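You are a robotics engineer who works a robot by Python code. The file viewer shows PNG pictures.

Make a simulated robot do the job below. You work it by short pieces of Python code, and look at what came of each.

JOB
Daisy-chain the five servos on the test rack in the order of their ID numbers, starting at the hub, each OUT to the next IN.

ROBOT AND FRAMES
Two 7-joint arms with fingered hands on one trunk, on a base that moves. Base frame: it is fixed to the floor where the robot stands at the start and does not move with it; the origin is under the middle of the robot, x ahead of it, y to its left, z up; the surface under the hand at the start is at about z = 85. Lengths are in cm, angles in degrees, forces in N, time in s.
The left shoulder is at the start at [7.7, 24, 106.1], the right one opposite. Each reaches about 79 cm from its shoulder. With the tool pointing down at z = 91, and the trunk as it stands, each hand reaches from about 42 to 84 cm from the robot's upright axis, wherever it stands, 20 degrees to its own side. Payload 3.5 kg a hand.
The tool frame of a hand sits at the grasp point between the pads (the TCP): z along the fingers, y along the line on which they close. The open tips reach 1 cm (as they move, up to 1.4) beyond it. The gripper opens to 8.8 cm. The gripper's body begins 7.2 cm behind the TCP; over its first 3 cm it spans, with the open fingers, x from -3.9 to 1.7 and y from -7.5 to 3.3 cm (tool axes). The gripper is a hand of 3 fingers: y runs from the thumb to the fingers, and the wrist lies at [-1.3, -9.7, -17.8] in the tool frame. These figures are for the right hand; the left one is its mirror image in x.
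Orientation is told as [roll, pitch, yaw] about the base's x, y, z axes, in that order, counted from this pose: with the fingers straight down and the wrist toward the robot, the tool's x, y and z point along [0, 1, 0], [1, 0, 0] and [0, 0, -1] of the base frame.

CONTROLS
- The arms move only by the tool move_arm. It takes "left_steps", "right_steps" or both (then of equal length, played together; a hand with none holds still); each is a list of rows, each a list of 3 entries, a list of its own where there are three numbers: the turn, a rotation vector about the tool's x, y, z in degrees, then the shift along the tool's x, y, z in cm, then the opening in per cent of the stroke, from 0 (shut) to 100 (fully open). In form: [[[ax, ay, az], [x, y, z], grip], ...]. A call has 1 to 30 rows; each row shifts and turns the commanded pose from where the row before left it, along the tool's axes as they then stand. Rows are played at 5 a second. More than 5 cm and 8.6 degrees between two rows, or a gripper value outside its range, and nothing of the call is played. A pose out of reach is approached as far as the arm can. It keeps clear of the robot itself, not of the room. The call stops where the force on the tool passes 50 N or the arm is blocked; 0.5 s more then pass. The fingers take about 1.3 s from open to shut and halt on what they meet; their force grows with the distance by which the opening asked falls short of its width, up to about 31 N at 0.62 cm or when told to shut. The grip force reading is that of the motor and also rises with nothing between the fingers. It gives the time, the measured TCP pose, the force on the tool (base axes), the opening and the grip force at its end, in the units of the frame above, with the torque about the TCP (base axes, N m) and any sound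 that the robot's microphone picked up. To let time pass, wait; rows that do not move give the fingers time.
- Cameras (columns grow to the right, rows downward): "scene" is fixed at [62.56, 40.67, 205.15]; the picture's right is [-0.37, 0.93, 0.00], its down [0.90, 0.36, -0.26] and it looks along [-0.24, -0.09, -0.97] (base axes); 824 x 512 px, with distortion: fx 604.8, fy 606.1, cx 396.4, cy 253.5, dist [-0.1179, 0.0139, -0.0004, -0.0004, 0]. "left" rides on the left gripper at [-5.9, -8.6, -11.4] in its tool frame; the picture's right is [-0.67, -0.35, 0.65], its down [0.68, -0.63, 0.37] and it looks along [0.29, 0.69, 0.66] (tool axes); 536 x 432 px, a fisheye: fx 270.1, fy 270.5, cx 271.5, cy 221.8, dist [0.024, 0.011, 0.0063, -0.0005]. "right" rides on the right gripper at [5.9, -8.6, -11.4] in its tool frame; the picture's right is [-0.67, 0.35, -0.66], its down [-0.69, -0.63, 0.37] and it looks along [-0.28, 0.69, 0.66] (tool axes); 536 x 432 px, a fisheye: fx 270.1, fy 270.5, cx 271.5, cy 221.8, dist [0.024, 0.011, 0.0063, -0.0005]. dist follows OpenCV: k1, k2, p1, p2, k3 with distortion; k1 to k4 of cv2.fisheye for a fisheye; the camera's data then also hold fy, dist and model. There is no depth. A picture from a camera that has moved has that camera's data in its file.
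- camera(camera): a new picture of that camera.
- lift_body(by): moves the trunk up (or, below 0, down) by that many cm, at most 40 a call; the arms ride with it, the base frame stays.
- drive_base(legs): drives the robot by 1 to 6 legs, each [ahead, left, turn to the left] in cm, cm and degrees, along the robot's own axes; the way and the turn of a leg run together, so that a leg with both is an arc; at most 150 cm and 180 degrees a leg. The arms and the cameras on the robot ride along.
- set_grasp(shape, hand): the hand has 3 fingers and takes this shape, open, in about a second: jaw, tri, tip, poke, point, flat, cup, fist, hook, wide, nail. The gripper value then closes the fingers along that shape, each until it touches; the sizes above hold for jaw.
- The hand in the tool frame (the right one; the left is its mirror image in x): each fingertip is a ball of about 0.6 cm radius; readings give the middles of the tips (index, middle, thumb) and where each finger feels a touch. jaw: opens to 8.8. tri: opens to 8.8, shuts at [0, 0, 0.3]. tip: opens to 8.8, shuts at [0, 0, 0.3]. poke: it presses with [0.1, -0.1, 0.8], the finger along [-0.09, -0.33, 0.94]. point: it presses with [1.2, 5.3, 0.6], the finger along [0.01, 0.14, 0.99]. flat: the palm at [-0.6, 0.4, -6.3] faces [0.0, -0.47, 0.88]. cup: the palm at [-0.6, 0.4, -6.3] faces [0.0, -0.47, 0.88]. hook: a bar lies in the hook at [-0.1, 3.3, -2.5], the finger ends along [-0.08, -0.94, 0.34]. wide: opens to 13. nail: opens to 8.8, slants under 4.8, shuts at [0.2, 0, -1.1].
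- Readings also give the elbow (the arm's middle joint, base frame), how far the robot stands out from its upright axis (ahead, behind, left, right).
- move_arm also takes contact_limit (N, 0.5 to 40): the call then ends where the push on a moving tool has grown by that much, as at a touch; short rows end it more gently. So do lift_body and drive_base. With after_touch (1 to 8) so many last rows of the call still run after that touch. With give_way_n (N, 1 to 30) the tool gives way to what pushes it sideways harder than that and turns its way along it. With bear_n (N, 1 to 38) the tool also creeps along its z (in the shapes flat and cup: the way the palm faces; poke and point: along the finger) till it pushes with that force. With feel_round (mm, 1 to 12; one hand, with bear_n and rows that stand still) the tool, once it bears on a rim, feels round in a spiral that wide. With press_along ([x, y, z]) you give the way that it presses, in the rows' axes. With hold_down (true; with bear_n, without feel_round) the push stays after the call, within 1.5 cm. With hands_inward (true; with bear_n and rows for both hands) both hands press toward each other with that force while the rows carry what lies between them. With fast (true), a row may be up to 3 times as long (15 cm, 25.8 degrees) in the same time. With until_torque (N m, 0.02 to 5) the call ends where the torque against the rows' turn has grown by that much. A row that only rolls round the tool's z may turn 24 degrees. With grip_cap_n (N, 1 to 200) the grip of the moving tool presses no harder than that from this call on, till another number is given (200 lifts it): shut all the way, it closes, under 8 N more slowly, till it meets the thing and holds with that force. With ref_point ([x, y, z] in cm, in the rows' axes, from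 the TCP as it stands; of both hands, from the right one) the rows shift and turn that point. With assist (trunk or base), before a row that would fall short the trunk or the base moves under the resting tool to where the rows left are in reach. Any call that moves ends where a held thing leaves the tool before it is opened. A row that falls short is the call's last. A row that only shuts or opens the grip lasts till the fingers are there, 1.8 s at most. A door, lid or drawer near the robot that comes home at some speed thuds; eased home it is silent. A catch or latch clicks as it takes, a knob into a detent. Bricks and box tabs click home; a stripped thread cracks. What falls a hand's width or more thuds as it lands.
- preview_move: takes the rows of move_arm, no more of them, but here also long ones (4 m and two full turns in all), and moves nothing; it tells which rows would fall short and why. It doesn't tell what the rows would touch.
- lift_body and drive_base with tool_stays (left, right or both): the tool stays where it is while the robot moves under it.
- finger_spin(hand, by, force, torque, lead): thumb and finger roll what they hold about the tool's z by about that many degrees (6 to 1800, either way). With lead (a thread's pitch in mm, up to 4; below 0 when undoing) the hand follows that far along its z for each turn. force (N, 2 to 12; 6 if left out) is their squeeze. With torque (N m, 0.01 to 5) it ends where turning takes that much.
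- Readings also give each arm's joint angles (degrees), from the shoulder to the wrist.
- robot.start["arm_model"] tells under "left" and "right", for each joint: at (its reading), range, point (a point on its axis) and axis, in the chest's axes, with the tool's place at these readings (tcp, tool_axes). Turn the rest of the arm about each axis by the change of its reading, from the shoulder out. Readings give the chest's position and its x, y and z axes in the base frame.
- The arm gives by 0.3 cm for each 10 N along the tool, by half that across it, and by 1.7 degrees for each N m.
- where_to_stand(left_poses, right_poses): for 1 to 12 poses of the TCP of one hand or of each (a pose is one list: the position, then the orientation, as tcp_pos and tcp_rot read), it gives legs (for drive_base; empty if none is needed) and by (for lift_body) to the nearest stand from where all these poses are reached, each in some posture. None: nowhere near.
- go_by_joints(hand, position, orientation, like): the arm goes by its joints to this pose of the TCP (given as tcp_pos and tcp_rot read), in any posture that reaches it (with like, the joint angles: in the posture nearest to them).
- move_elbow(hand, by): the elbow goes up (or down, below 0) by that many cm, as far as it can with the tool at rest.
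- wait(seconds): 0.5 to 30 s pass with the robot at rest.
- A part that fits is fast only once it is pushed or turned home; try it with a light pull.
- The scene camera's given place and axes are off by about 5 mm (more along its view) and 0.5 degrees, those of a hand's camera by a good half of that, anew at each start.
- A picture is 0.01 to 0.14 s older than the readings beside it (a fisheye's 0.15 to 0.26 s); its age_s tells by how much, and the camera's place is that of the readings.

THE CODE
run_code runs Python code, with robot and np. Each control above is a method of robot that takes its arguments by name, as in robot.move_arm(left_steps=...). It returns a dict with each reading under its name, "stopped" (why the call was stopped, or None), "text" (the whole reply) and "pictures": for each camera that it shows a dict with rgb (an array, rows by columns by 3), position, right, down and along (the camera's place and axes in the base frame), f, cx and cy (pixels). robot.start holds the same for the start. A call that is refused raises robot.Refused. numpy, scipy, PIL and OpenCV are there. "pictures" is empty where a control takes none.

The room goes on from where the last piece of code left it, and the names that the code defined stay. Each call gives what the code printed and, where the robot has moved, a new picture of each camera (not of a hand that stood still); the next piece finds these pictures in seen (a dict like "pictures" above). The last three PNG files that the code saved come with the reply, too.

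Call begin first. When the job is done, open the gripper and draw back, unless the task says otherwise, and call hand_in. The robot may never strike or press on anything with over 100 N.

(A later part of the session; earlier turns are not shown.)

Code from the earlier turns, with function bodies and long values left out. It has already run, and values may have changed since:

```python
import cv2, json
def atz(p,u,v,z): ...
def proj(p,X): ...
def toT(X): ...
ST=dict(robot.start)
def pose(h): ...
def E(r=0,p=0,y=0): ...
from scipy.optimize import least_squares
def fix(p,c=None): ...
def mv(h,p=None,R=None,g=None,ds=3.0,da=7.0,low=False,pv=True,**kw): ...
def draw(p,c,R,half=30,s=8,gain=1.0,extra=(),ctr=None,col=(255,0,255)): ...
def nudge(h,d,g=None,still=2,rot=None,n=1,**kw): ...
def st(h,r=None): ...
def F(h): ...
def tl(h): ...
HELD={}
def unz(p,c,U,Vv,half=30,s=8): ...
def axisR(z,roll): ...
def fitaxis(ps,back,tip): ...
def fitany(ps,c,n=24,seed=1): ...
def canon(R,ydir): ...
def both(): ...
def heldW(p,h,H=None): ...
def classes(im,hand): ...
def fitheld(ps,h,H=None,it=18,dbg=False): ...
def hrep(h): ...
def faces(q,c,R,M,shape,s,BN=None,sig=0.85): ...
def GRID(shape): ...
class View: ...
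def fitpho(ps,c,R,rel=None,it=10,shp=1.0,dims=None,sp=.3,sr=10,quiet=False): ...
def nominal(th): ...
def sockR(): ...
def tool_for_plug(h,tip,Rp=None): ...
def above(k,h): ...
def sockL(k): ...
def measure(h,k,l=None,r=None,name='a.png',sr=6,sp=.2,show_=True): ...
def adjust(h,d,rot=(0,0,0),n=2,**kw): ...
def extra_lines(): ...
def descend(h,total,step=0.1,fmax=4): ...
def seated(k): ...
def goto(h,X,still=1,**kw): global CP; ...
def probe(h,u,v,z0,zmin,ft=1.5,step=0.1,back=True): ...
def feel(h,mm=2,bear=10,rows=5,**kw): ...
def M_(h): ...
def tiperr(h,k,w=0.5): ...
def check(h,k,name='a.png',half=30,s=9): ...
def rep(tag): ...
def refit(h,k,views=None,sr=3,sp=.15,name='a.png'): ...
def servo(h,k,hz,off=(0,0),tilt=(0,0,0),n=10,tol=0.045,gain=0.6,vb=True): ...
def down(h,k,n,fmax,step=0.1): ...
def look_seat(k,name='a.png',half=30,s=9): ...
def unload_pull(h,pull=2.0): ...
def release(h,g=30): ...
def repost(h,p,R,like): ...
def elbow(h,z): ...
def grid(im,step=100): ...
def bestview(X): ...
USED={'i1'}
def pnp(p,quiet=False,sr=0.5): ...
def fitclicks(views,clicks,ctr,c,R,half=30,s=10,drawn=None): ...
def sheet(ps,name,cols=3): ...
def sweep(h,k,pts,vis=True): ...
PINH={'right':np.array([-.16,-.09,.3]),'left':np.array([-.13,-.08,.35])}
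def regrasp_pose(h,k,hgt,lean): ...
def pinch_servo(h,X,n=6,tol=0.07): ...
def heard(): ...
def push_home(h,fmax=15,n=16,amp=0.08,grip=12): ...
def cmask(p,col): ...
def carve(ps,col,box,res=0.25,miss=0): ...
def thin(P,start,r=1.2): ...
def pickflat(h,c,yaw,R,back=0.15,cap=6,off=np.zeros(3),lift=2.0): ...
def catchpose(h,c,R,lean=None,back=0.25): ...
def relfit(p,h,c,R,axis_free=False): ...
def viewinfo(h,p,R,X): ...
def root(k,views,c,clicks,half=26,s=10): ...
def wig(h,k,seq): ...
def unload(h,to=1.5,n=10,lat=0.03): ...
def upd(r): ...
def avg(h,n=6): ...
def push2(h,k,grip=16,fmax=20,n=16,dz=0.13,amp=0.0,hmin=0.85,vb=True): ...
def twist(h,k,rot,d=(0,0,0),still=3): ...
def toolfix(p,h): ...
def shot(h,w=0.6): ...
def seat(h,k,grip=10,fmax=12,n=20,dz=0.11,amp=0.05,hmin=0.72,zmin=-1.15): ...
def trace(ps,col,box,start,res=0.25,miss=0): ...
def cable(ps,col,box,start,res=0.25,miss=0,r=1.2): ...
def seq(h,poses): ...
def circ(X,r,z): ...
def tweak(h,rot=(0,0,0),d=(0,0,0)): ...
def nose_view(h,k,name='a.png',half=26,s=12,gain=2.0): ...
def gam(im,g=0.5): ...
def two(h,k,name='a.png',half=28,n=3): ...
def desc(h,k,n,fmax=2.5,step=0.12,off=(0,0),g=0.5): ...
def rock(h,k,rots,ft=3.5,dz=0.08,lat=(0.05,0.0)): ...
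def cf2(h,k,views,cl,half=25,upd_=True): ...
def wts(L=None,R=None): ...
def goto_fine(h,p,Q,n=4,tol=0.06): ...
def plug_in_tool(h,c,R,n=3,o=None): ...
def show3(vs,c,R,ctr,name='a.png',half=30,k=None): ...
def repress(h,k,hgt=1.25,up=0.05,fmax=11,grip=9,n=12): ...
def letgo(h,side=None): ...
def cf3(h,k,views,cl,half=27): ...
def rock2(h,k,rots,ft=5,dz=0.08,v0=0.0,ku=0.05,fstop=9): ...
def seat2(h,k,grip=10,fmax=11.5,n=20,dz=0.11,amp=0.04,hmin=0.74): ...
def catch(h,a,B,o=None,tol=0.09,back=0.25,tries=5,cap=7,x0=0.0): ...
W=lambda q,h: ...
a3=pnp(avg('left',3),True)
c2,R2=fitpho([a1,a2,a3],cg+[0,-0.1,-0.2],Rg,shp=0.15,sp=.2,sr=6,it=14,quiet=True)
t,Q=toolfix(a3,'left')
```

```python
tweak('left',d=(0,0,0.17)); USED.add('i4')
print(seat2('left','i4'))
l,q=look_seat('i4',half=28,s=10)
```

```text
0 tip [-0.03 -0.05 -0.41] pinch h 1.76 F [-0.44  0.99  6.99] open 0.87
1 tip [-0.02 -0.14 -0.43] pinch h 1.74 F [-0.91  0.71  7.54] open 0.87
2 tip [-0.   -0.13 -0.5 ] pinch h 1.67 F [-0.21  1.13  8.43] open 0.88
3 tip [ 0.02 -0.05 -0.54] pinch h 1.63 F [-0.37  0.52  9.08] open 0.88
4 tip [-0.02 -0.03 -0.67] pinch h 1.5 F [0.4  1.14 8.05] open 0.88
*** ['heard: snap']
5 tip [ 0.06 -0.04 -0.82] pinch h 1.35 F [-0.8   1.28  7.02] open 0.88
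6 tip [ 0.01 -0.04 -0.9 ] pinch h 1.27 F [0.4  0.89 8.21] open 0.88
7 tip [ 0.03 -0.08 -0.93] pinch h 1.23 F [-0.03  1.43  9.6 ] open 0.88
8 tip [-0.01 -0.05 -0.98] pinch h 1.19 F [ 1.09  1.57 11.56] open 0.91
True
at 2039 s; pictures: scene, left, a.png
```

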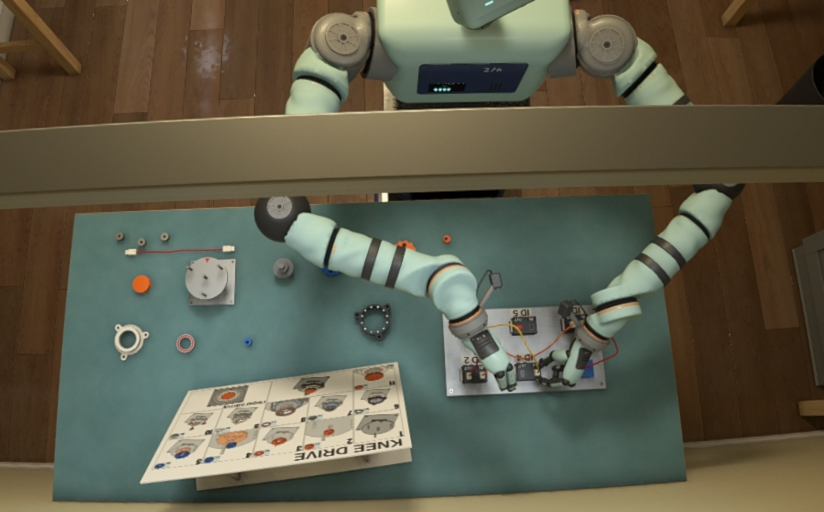

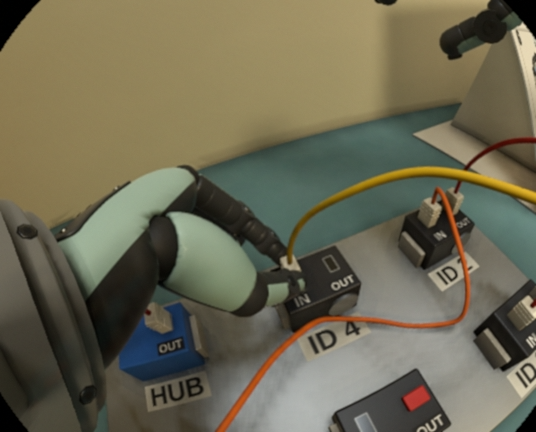

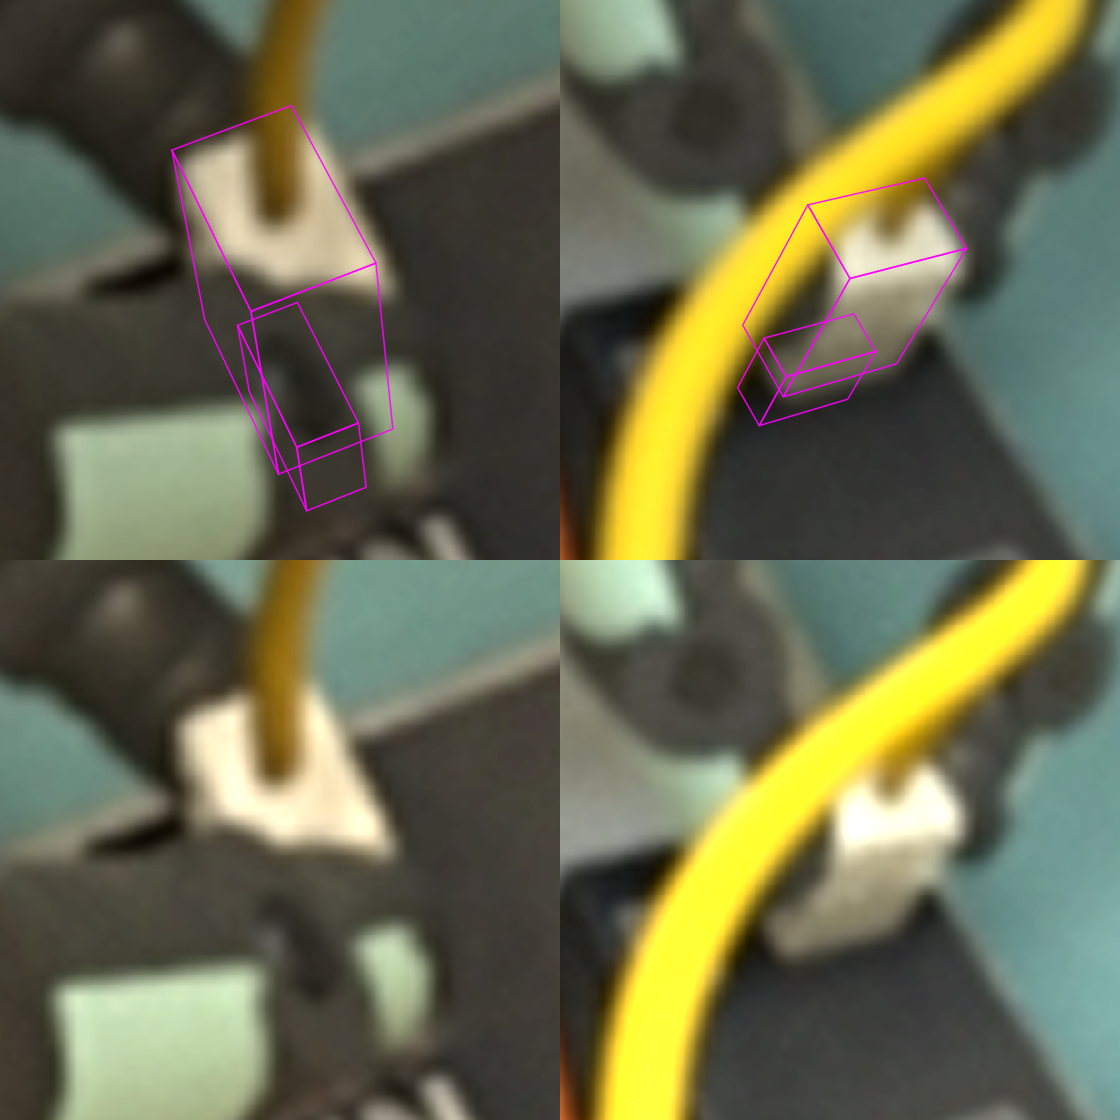

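```python
unload('left',to=4); nudge('left',[0,0,0],g=30,still=4); print(F('left'),ST['left_opening'])
t,Q=pose('left'); mv('left',t+[0,1.2,2],ds=1,low=True); mv('left',t+[0,3,6],ds=2,low=True)
l,q=look_seat('i4',half=28,s=10)
mv('left',[62,44,102],E(-15,-10,-10),ds=2)
mv('right',[62,22,104],E(10,-15,15),ds=2)
L1=pnp(shot('left',0.6),True); R1_=pnp(shot('right',0),True)
mv('right',[54,30,104],E(10,-10,5),ds=2)
R2_=pnp(shot('right',0.6),True)
P_=carve([R1_,L1,R2_],'yellow',[(48,71),(22,43),(89,104)],0.2); print(len(P_))
C4=thin(P_,above('o3',2),1.5); print(C4.round(1).tolist())
```

```text
[1.25 0.98 8.8 ]; [0.08 0.39 4.54]; [ 0.68 -0.1   4.47]; [-0.02  1.17  4.01]; [-0.15  0.53  2.6 ]; 
[-0.01  0.15  0.8 ] 2.59
247
[]
at 2054 s; pictures: scene, right, left, a.png
```

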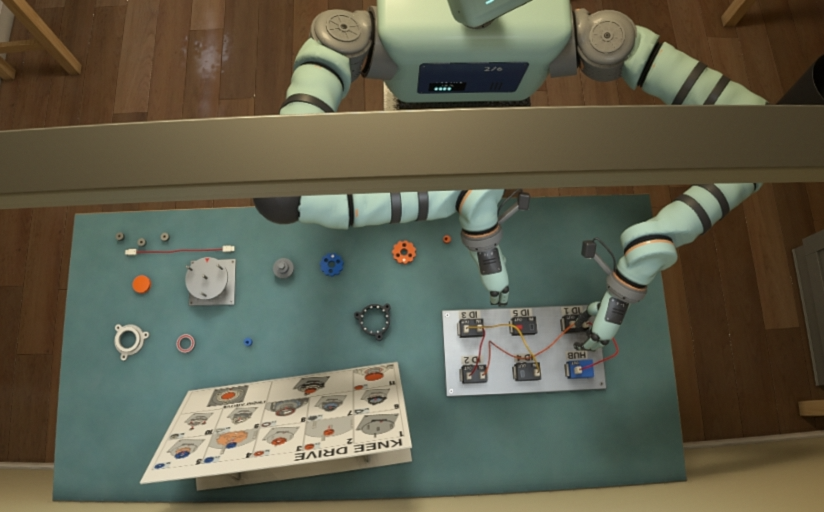

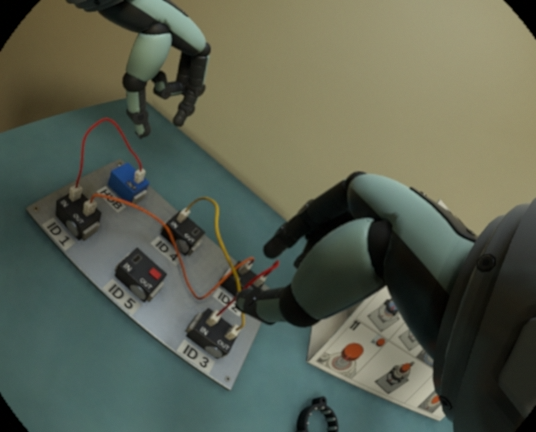

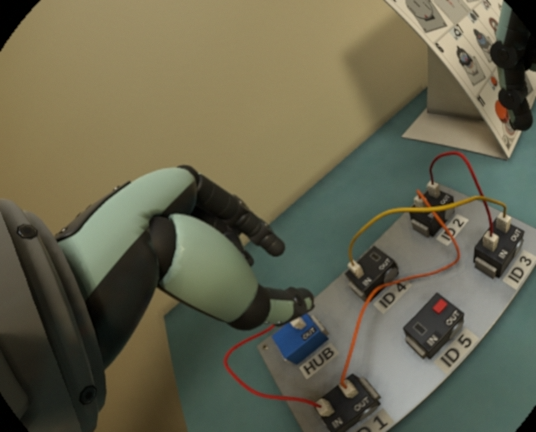

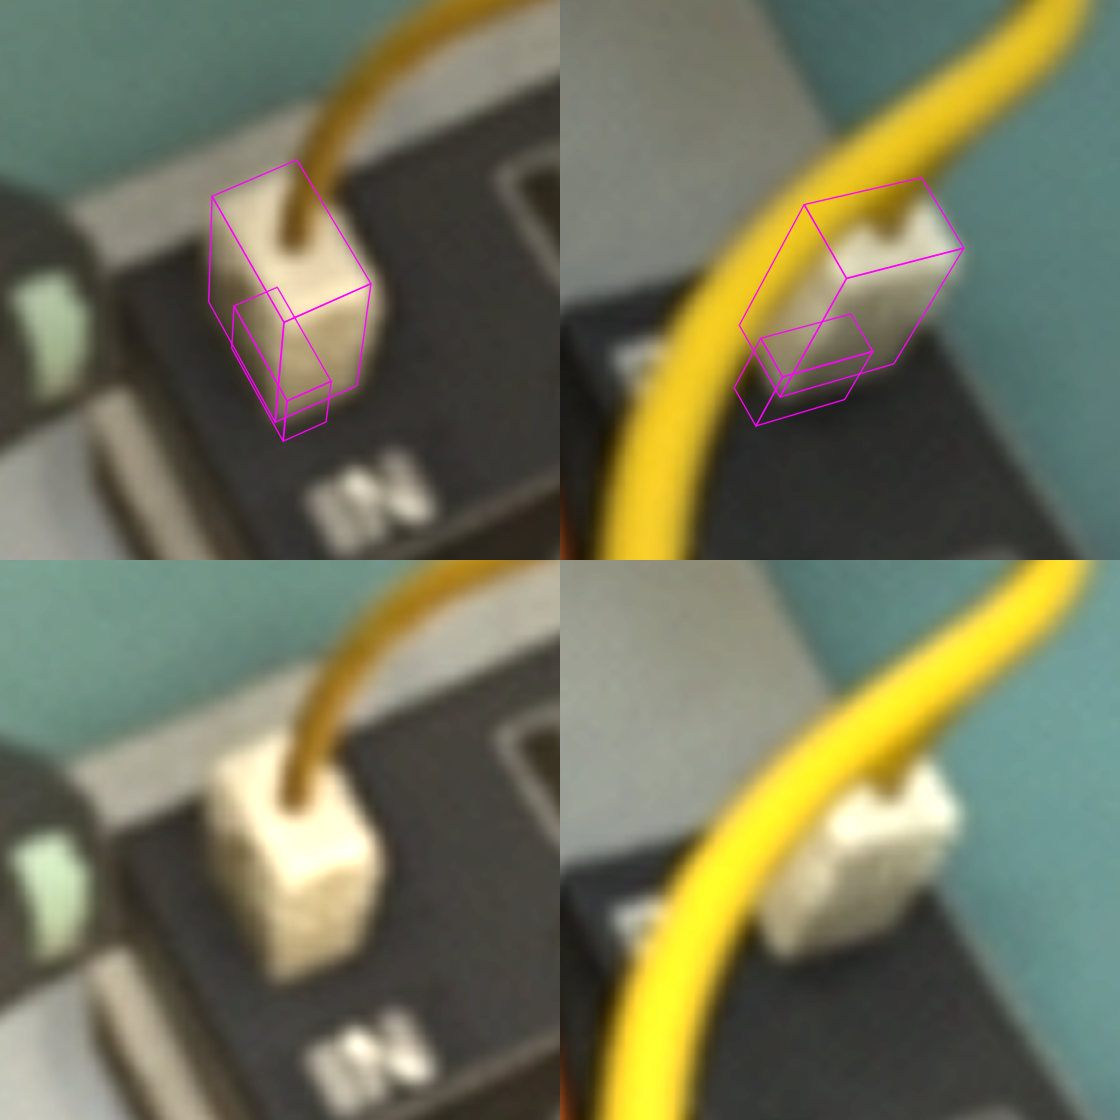

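```python
P_=carve([L1,R2_],'yellow',[(55,71),(22,43),(89,101)],0.2); print(len(P_))
C4=thin(P_,above('i4',2),1.3); print(C4.round(1).tolist())
P_=carve([L1,R2_,R1_],'orange',[(56,71),(26,49),(85.7,95)],0.2); print(len(P_))
C2=thin(P_,above('o1',2),1.5); print(C2.round(1).tolist())
```

```text
2310
[]
2448
[[58.7, 46.5, 91.3], [59.1, 45.6, 92.1], [60.0, 44.7, 91.9], [61.0, 43.6, 91.7], [61.8, 42.5, 91.5], [62.7, 41.6, 90.7], [63.5, 40.4, 90.2], [63.9, 39.2, 89.8], [64.1, 38.0, 88.9], [64.6, 37.8, 87.6], [65.1, 37.6, 86.4], [64.5, 36.2, 86.3], [64.0, 36.1, 87.3], [63.0, 38.0, 90.8], [62.6, 38.8, 91.6], [62.1, 39.4, 92.2], [61.1, 38.4, 93.6], [60.0, 38.2, 94.9]]
at 2054 s; pictures: none, as the robot has not moved
```

```python
def poly3(pa,A,pb,B):
    pa,pb=fix(pa),fix(pb); B=np.array(B,float); s=np.linspace(0,len(B)-1,25*len(B)); Bd=np.stack([np.interp(s,np.arange(len(B)),B[:,i]) for i in (0,1)],1); out=[]; last=0
    for i,(u,v) in enumerate(A):
        zs=np.arange(85.5,103,0.05); X=np.array([atz(pa,u,v,z) for z in zs]); uv=proj(pb,X)
        D=np.linalg.norm(uv[:,None]-Bd[None],axis=2); D=D+np.abs(s/s[-1]-i/(len(A)-1))[None]*8
        k=np.unravel_index(D.argmin(),D.shape); out.append(X[k[0]])
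    return np.array(out)
C4=poly3(L1,[(354,262),(351,248),(358,232),(372,219),(390,211),(412,209),(435,208),(455,203),(478,199),(495,200),(505,207),(505,215)],R2_,[(186,212),(192,203),(203,199),(214,202),(218,212),(216,225),(219,240),(228,255),(236,272),(240,290),(242,310),(242,322),(236,330)])
print(C4.round(1))
ims=[]
for p in (L1,R1_,R2_):
    im=p['rgb'].copy()
    for u,v in proj(fix(p),C4): cv2.circle(im,(int(u),int(v)),2,(255,0,255),-1)
    ims.append(im)
sheet(ims,'a.png',3)
```

```text
[[67.3 38.8 90.9]
 [67.1 38.4 93. ]
 [66.4 37.4 94.9]
 [65.6 36.  95.8]
 [62.7 36.  98.5]
 [61.7 34.8 98.2]
 [60.  34.2 98.7]
 [61.1 30.6 95.3]
 [59.8 29.1 95. ]
 [58.8 27.8 94.3]
 [58.5 26.2 92.1]
 [58.6 25.9 90.7]]
at 2054 s; pictures: a.png
```

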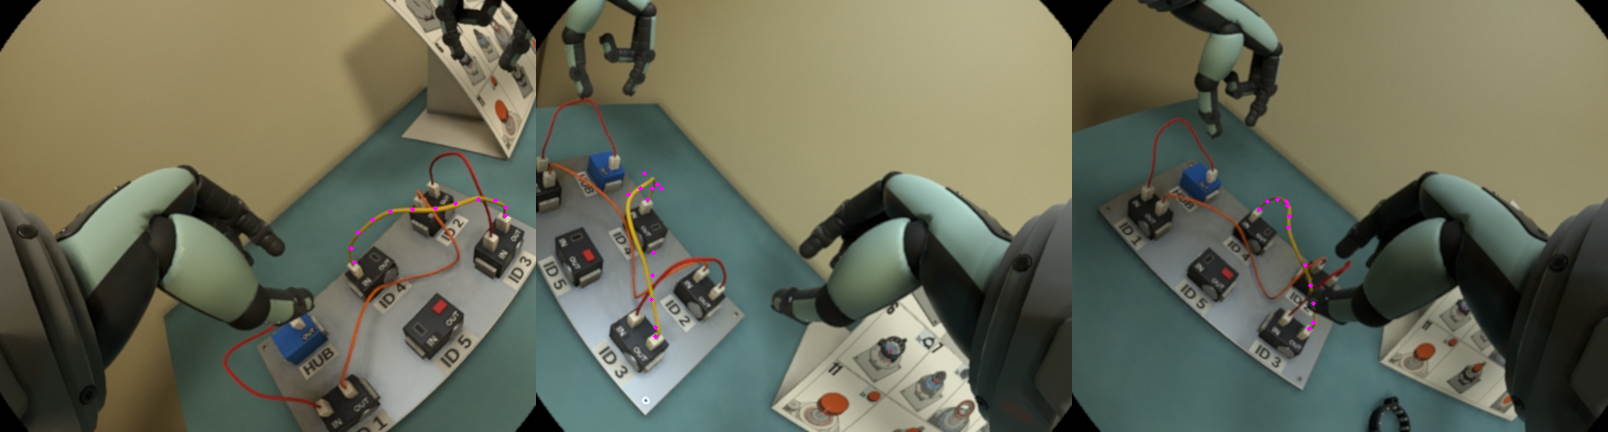

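```python
mv('right',[57,20,101],E(5,-25,30),ds=2)
mv('left',[60,35,102],E(-15,0,-15),ds=2)
print(ST['left_joint angles'],ST['right_joint angles'],toT(ST['left_elbow']),toT(ST['right_elbow']))
l=pnp(shot('left',0.6),True); r=pnp(shot('right',0),True)
def big(p,x0,y0,x1,y1,s=3):
    im=cv2.resize(p['rgb'][y0:y1,x0:x1],None,fx=s,fy=s,interpolation=cv2.INTER_CUBIC); return im
hs=cv2.cvtColor(l['rgb'],cv2.COLOR_RGB2HSV); hr=cv2.cvtColor(r['rgb'],cv2.COLOR_RGB2HSV)
```

```text
[95.9, 62.9, -78.1, 109.4, 89.9, -61.6, 83.0] [86.5, 67.8, -78.4, 128.1, 42.8, -53.0, 94.8] [ 37.37  67.69 121.19] [ 35.57 -17.59 118.4 ]
at 2058 s; pictures: scene, right, left
```

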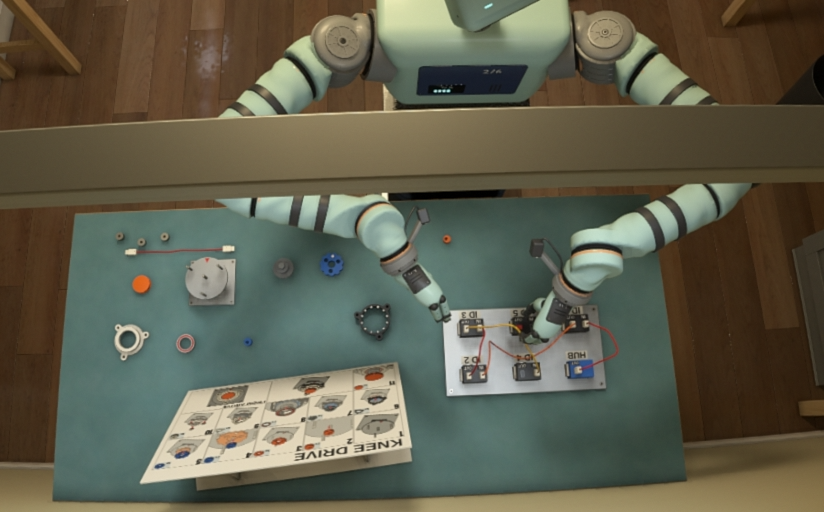

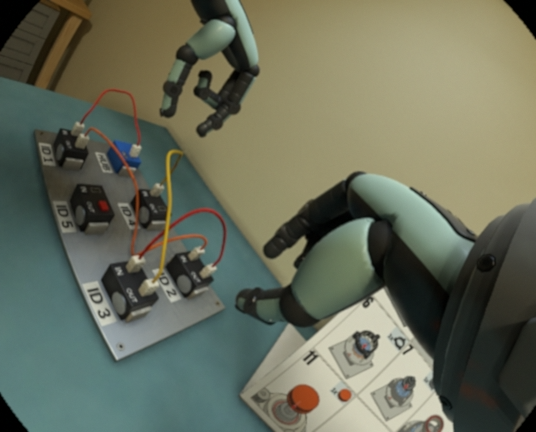

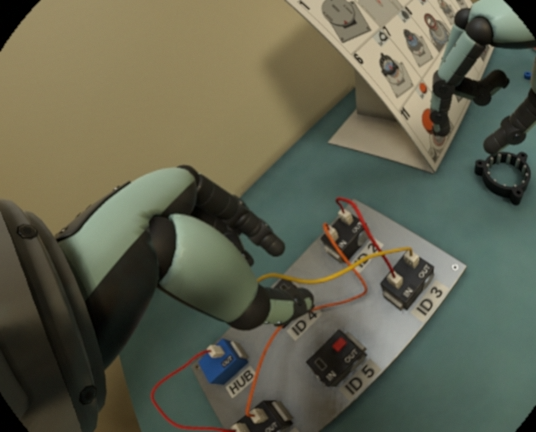

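```python
A=[(262,278),(272,276),(290,279),(310,282),(330,278),(350,268),(368,257),(385,252),(400,249),(410,250)]
Bp=[(183,154),(176,151),(169,154),(168,165),(169,180),(169,200),(168,220),(165,245),(163,262),(161,275),(155,282)]
C4=poly3(l,A,r,Bp); print(C4.round(1))
ims=[]
for p in (L1,R1_,R2_,r):
    im=p['rgb'].copy()
    for u,v in proj(fix(p),C4): cv2.circle(im,(int(u),int(v)),2,(255,0,255),-1)
    ims.append(im)
sheet(ims,'a.png',2)
```

```text
[[64.1 36.5 97.3]
 [63.2 35.7 97.7]
 [61.6 34.9 98.2]
 [60.9 34.1 97.1]
 [59.1 33.1 98.8]
 [58.9 31.7 98.1]
 [60.9 29.  92.6]
 [59.7 27.9 93.2]
 [59.5 26.4 91.5]
 [58.9 25.7 90.9]]
at 2058 s; pictures: a.png
```

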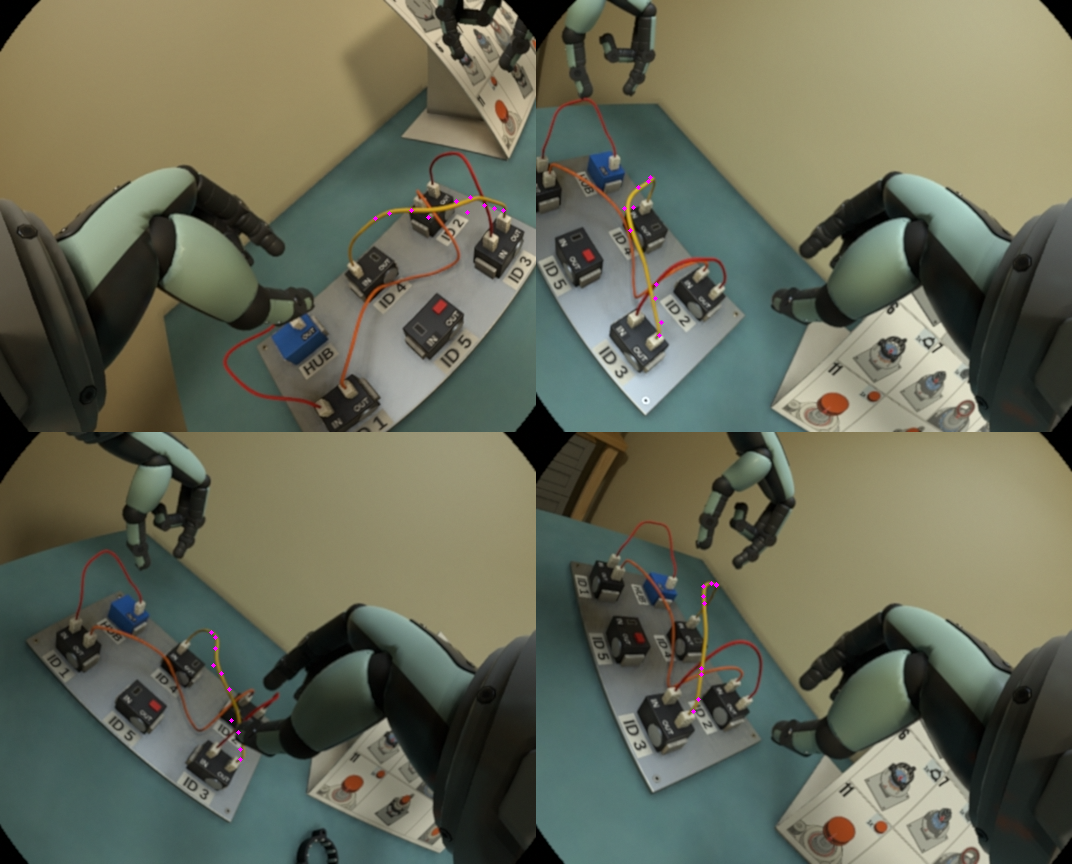

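```python
from scipy.interpolate import CubicSpline
from scipy.ndimage import distance_transform_edt, map_coordinates
def ymask(p):
    rgb=cv2.GaussianBlur(p['rgb'],(0,0),.5).astype(float); R_,G_,B_=rgb[...,0],rgb[...,1],rgb[...,2]
    return (G_>0.62*R_)&(G_<0.98*R_)&(B_<0.5*G_+ (12 if p['hand']=='scene' else 0))&(R_>60)
def fitcurve(ps,P0,mf,n=60,fixends=True):
    ps=[fix(p) for p in ps]; D=[distance_transform_edt(~mf(p))-distance_transform_edt(mf(p))*0.7 for p in ps]; P0=np.array(P0,float); s=np.linspace(0,len(P0)-1,n)
    def mk(x):
        P=P0.copy(); P[1:-1]+=x.reshape(-1,3); return CubicSpline(np.arange(len(P)),P)(s),P
    def f(x):
        C,P=mk(x); o=[]
        for p,d in zip(ps,D):
            uv=proj(p,C); o.append(map_coordinates(d,[uv[:,1],uv[:,0]],order=1,mode='nearest')+2)
        L=np.linalg.norm(np.diff(P,axis=0),axis=1)
        return np.r_[np.concatenate(o),(L-L.mean())*3,np.diff(P,2,axis=0).ravel()*1.0]
    r_=least_squares(f,np.zeros(3*(len(P0)-2)),loss='cauchy',f_scale=2,diff_step=None,x_scale=1.0,max_nfev=60)
    return mk(r_.x)
S1=shot('scene',0)
P0=[above('i4',1.7),(67,38.5,93),(66,37.8,95.3),(64,36.7,97),(62,35.2,97.7),(60.3,33.5,97.5),(59.5,31,96.3),(59.2,28.8,95),(58.8,27,93),above('o3',1.7)]
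C,P=fitcurve([L1,R1_,R2_,l,r,S1],P0,ymask); print(P.round(1),np.linalg.norm(np.diff(C,axis=0),axis=1).sum())
ims=[]
for p in (L1,R1_,R2_,l,r):
    im=p['rgb'].copy(); im[ymask(p)]=(255,255,255)
    for u,v in proj(fix(p),C[::3]): cv2.circle(im,(int(round(u)),int(round(v))),1,(255,0,255),-1)
    ims.append(im)
sheet(ims,'a.png',3)
```

```text
[[67.6 39.  90.3]
 [66.9 38.5 93.5]
 [65.8 37.7 95.4]
 [64.2 36.3 97.2]
 [61.9 35.  98.2]
 [59.7 33.5 98.3]
 [59.3 30.7 96.8]
 [59.2 28.9 95.1]
 [58.9 27.  93.2]
 [58.7 25.8 90.3]] 25.676034656312165
at 2058 s; pictures: a.png
```

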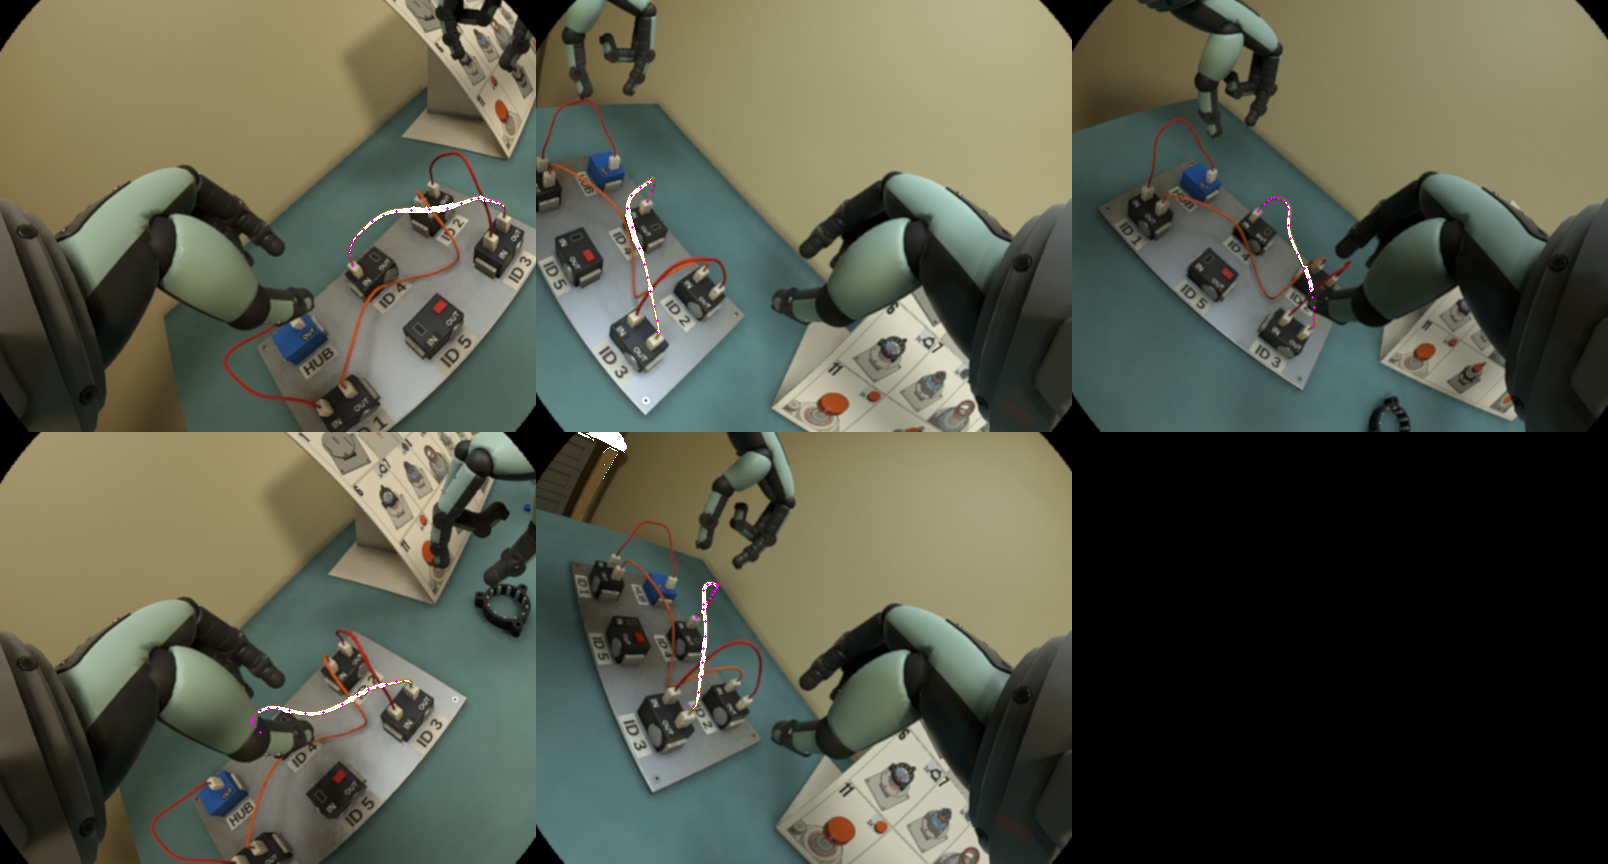

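```python
G=np.array([59.8,33.6,98.3]); Qg=E(-15,0,-30); tg=G-Qg@PINH['left']
mv('left',tg+[0,0.5,2.5],Qg,ds=1.5); mv('left',tg,Qg,ds=0.7)
goto_fine('left',tg,Qg,n=2,tol=0.1)
l=pnp(shot('left',0.6),True); r=pnp(shot('right',0),True)
t,Q=toolfix(l,'left'); Pn=t+Q@PINH['left']; line=np.array([Pn-Q[:,1]*1.4,Pn+Q[:,1]*1.4])
sheet([draw(p,Pn,None,half=50,s=6,gain=1.2,extra=[line]) for p in (l,r)],'a.png',2)
```

```text
err [ 0.12  0.01 -0.02]
err [ 0.   -0.04  0.  ]
at 2062 s; pictures: scene, left, a.png
```

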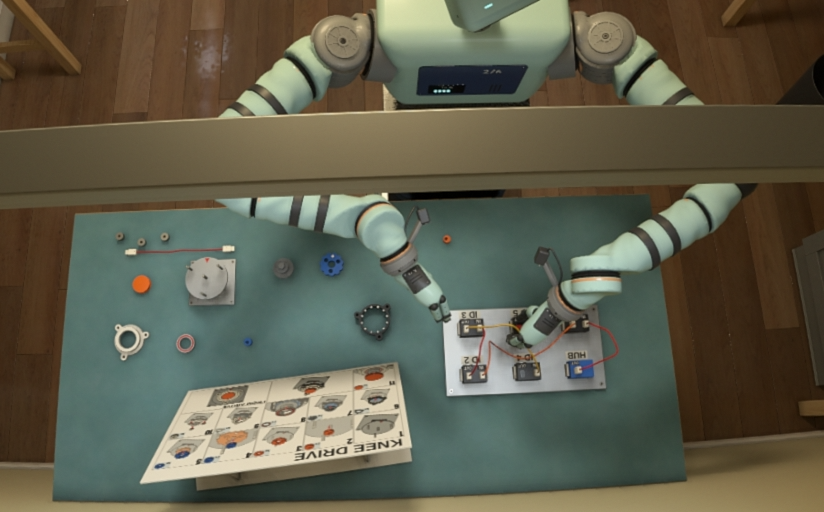

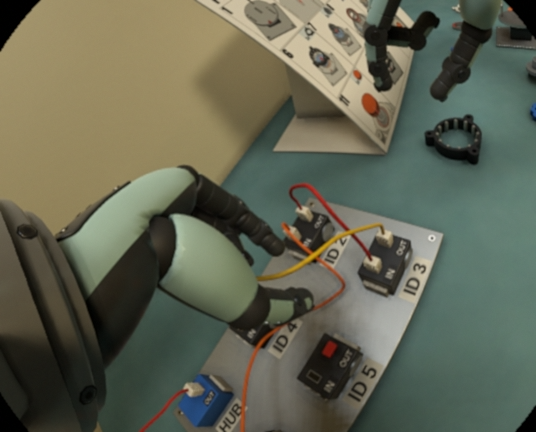

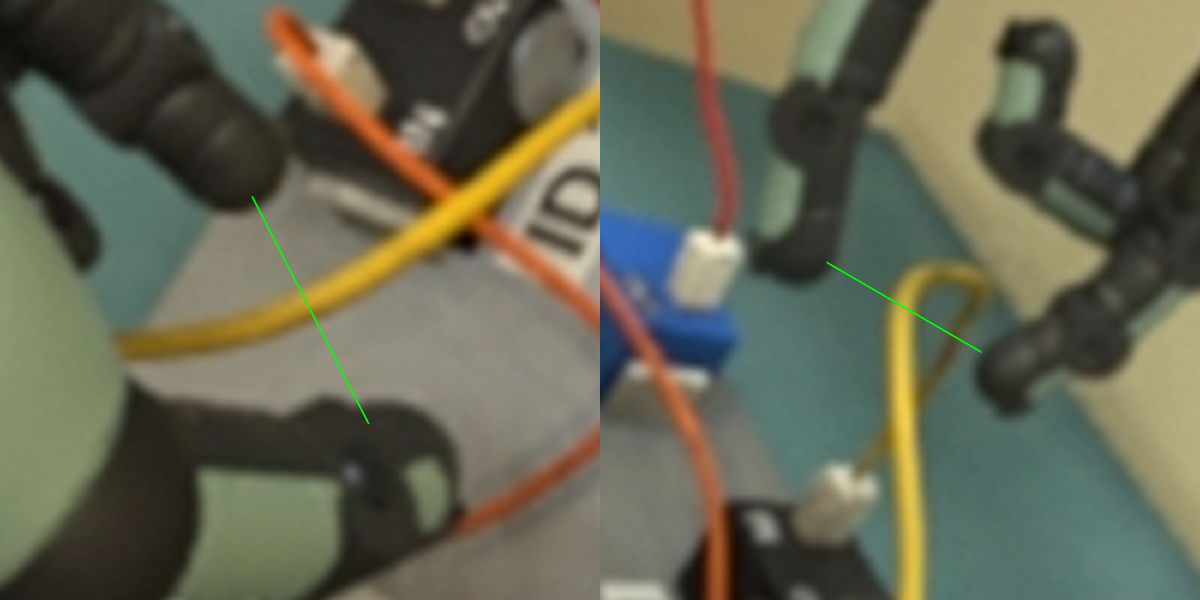

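```python
nudge('left',[0,0,0],g=0,still=6,grip_cap_n=3); st('left')
for i in range(5):
    nudge('left',[-0.1,-0.1,-1.0],n=2,still=3); print(F('left'),end=' ')
st('left')
```

```text
[59.75 33.73 98.69] [-15.    0.1 -30.3] F [-0.1   0.07 -0.07] open 0.0 g 2.5 tips [-0.12  0.38  0.33 -0.14 -0.53  0.4 ] []
[-0.09  0.02 -0.13] [-0.25  0.11 -0.24] [-0.01  0.41  0.07] [ 0.24 -0.19  0.35] [0.22 0.08 0.2 ] [59.46 33.21 93.62] [-15.    0.1 -30.3] F [0.22 0.08 0.2 ] open 0.0 g 3.5 tips [-0.12  0.38  0.33 -0.14 -0.53  0.4 ] []
at 2070 s; pictures: scene, left
```

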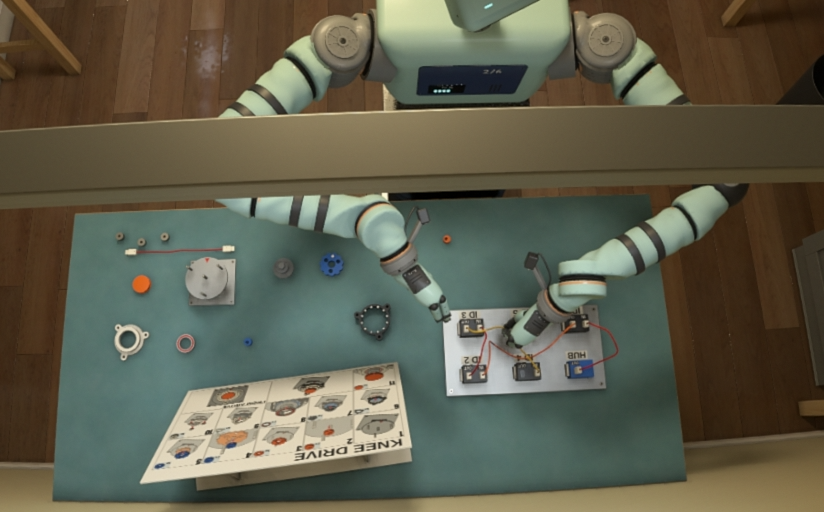

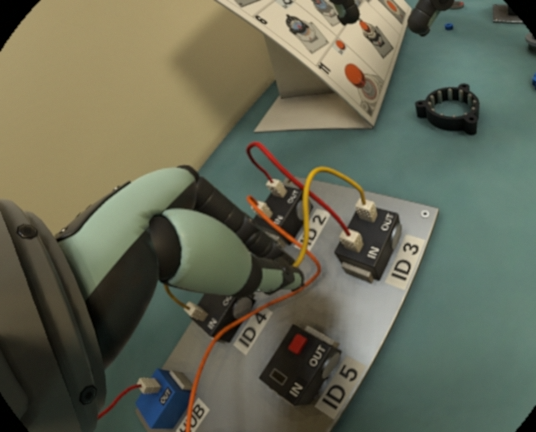

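```python
r1=shot('right',0.5)
for i in range(5):
    nudge('left',[0.0,-0.15,-1.0],n=2,still=3); f=F('left'); print(f,end=' ')
    if np.linalg.norm(f)>1.2: break
st('left')
r2=shot('right',0.5)
sheet([big(r1,20,80,300,360,3),big(r2,20,80,300,360,3)],'a.png',2)
```

```text
[-0.1   0.03  0.23] [-0.13 -0.23 -0.3 ] [ 0.08 -0.08 -0.13] [-0.01 -0.01 -0.07] [ 0.17  0.07 -0.03] [59.28 32.51 88.73] [-15.    0.1 -30.3] F [ 0.17  0.07 -0.03] open 0.0 g 2.7 tips [-0.12  0.38  0.33 -0.14 -0.53  0.4 ] []
at 2076 s; pictures: scene, left, a.png
```

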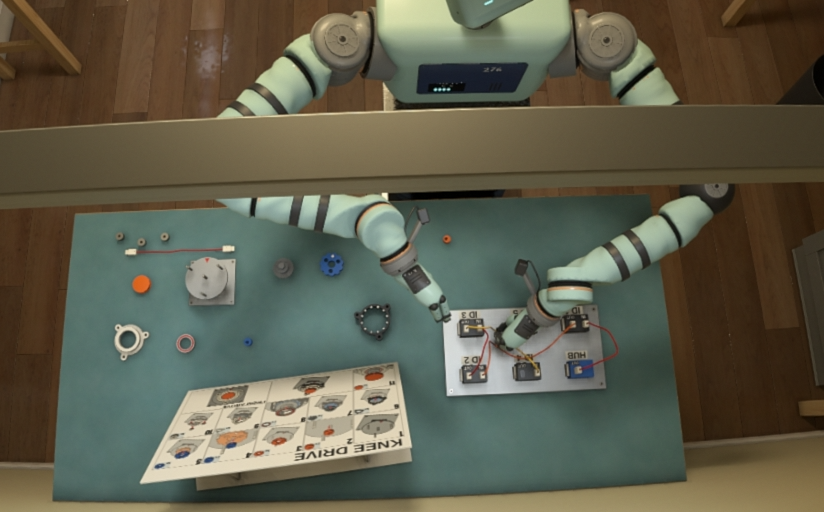

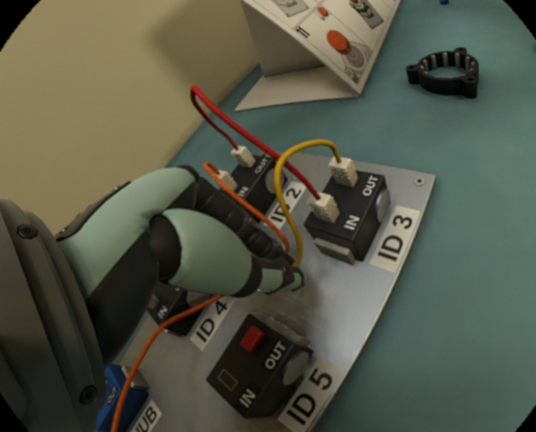

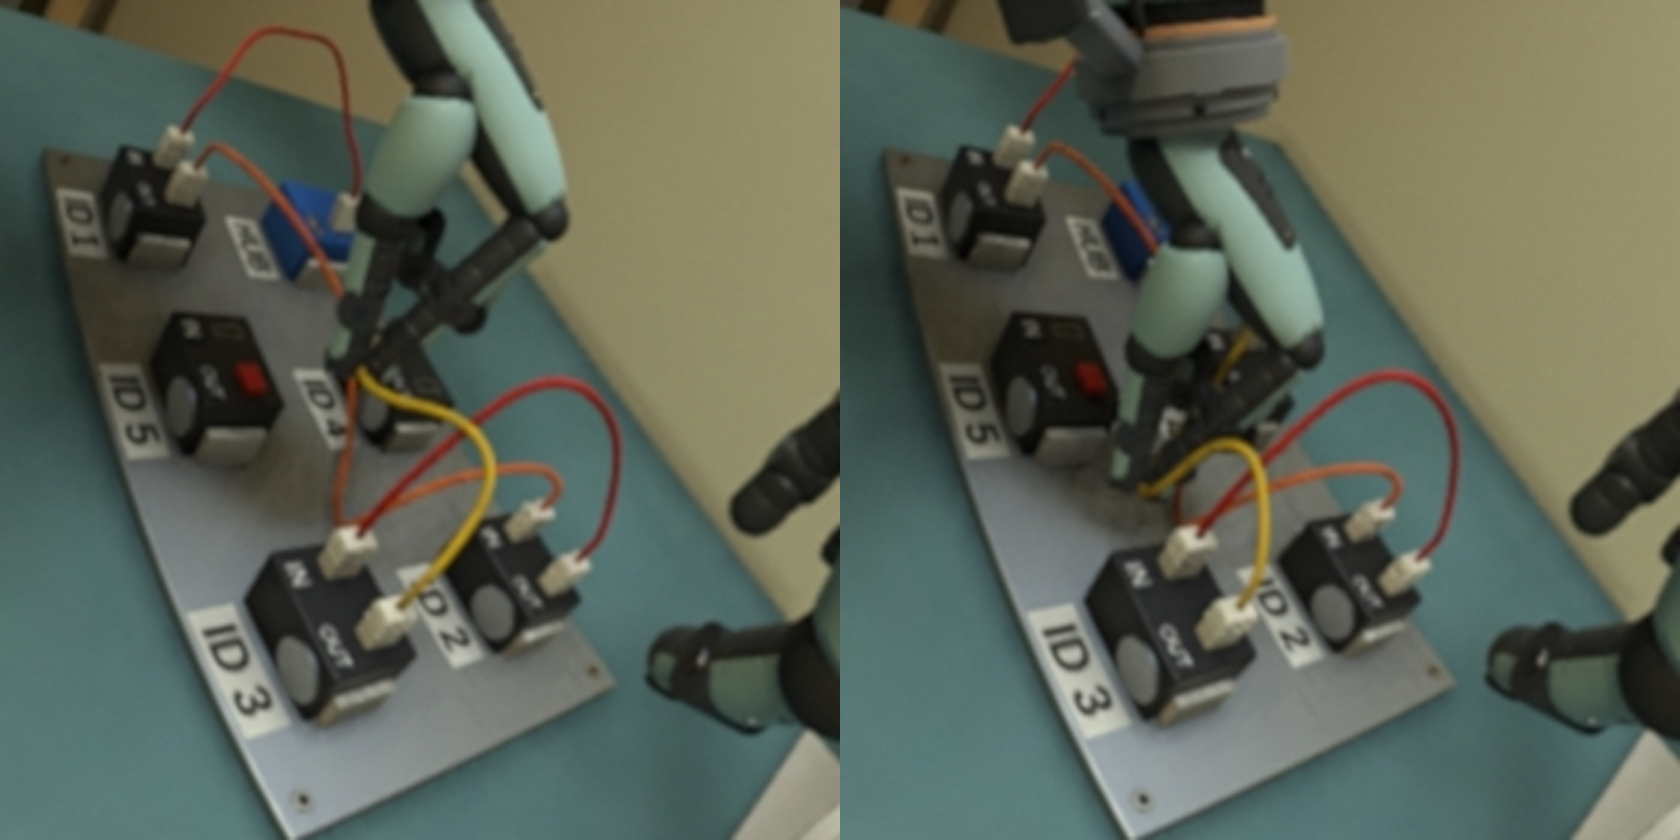

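```python
nudge('left',[-0.2,-0.1,-0.8],n=2,still=3,contact_limit=2.5); print(F('left'))
upd(robot.wait(seconds=3))
nudge('left',[0,0,0],g=16,still=4); print(F('left'))
t,Q=pose('left'); mv('left',t+[0,0.3,3],ds=1,low=True); print(F('left')); mv('left',t+[-1,1.5,9],ds=1.5,low=True); mv('left',[58,40,102],E(-15,-5,-15),ds=2,g=30)
upd(robot.wait(seconds=2))
l=pnp(shot('left',0.6),True); r=pnp(shot('right',0),True); S1=shot('scene',0)
sheet([big(l,240,150,520,430,3),big(r,20,80,300,360,3)],'a.png',2)
```

```text
[-0.02 -0.   -0.05]
[-0.18  0.09 -0.06]
[ 0.75  0.22 -0.1 ]
at 2089 s; pictures: scene, left, a.png
```

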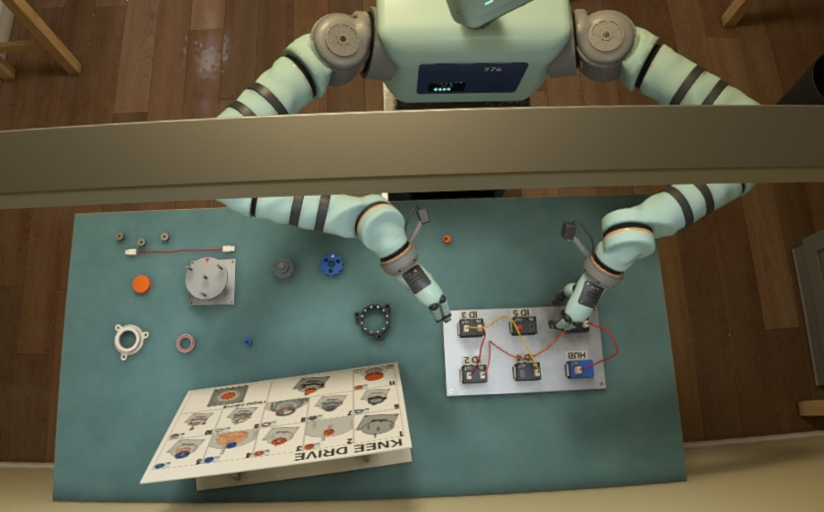

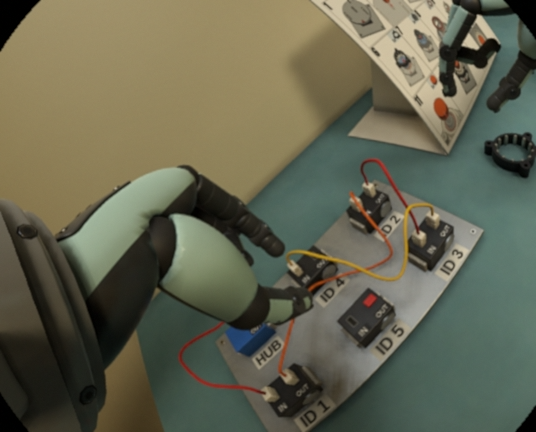

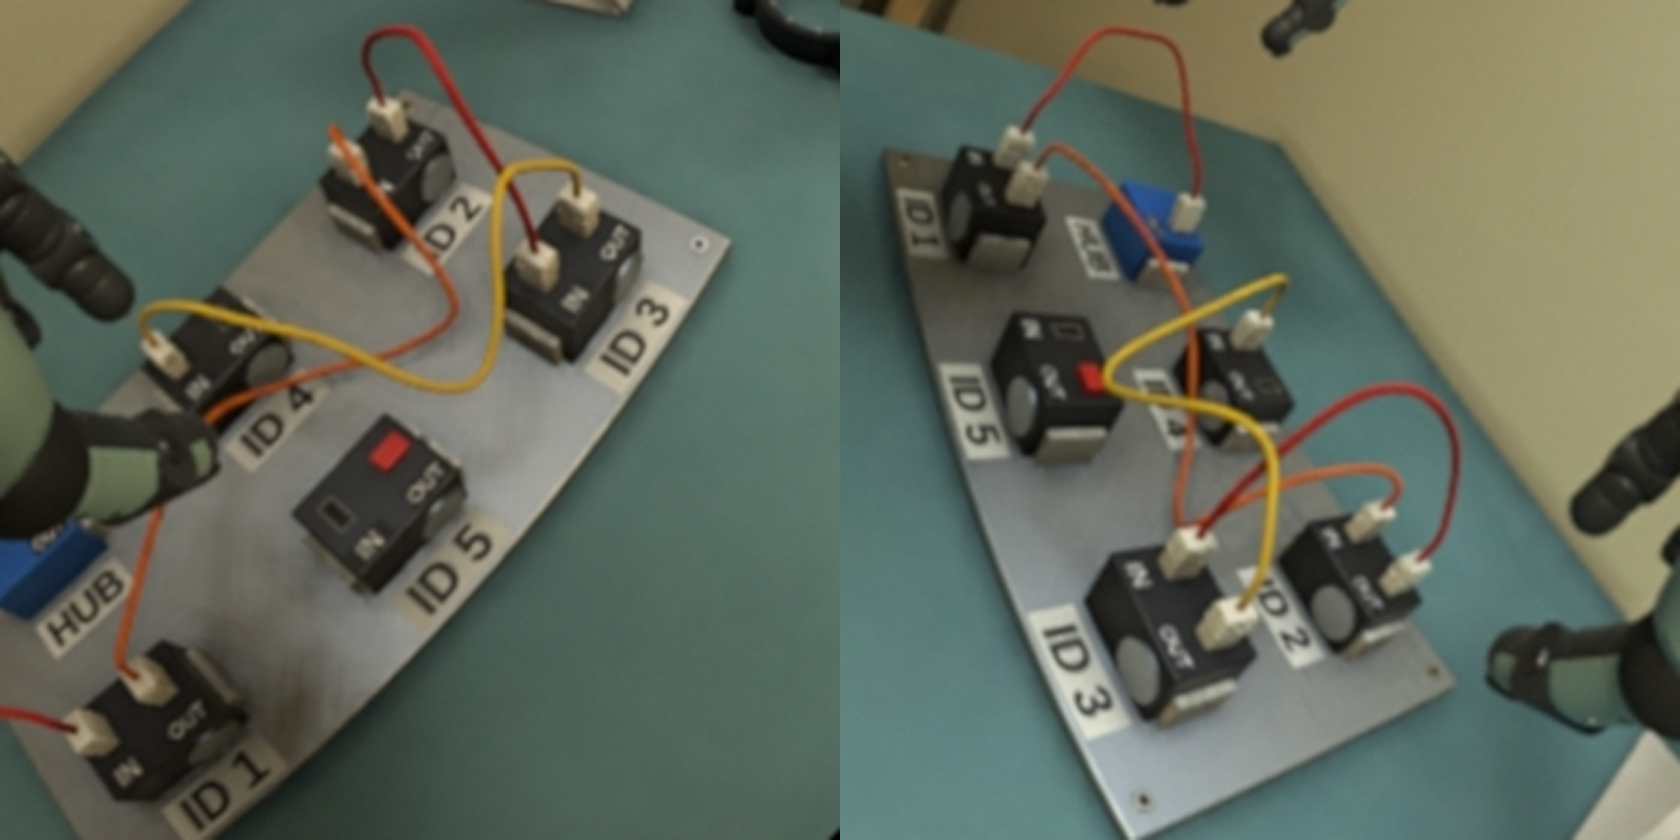

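```python
mv('left',[54,44,100],E(-15,-15,-25),ds=2); l2=pnp(shot('left',0.6),True)
P0=[above('i4',1.7),(66.8,38.5,92.5),(64.5,37.3,93.5),(62,36.3,93),(59.5,35.3,92.5),(57.3,33.8,92.5),(58.3,31.3,93.5),(59.2,29,94.3),(58.9,26.8,93),above('o3',1.7)]
C,P=fitcurve([l,r,l2,S1],P0,ymask); print(P.round(1),np.linalg.norm(np.diff(C,axis=0),axis=1).sum()); CY=C
ims=[]
for p in (l,r,l2):
    im=p['rgb'].copy(); im[ymask(p)]=(255,255,255)
    for u,v in proj(fix(p),C[::3]): cv2.circle(im,(int(round(u)),int(round(v))),1,(255,0,255),-1)
    ims.append(im)
sheet(ims,'a.png',3)
```

```text
[[67.6 39.  90.3]
 [66.2 38.1 93.2]
 [64.4 37.2 93.4]
 [61.9 36.2 93.2]
 [59.5 35.2 92.6]
 [56.9 33.7 91.7]
 [58.  30.8 93.5]
 [59.  29.1 94.2]
 [59.1 27.2 93.2]
 [58.7 25.8 90.3]] 25.376438513382244
at 2091 s; pictures: scene, left, a.png
```

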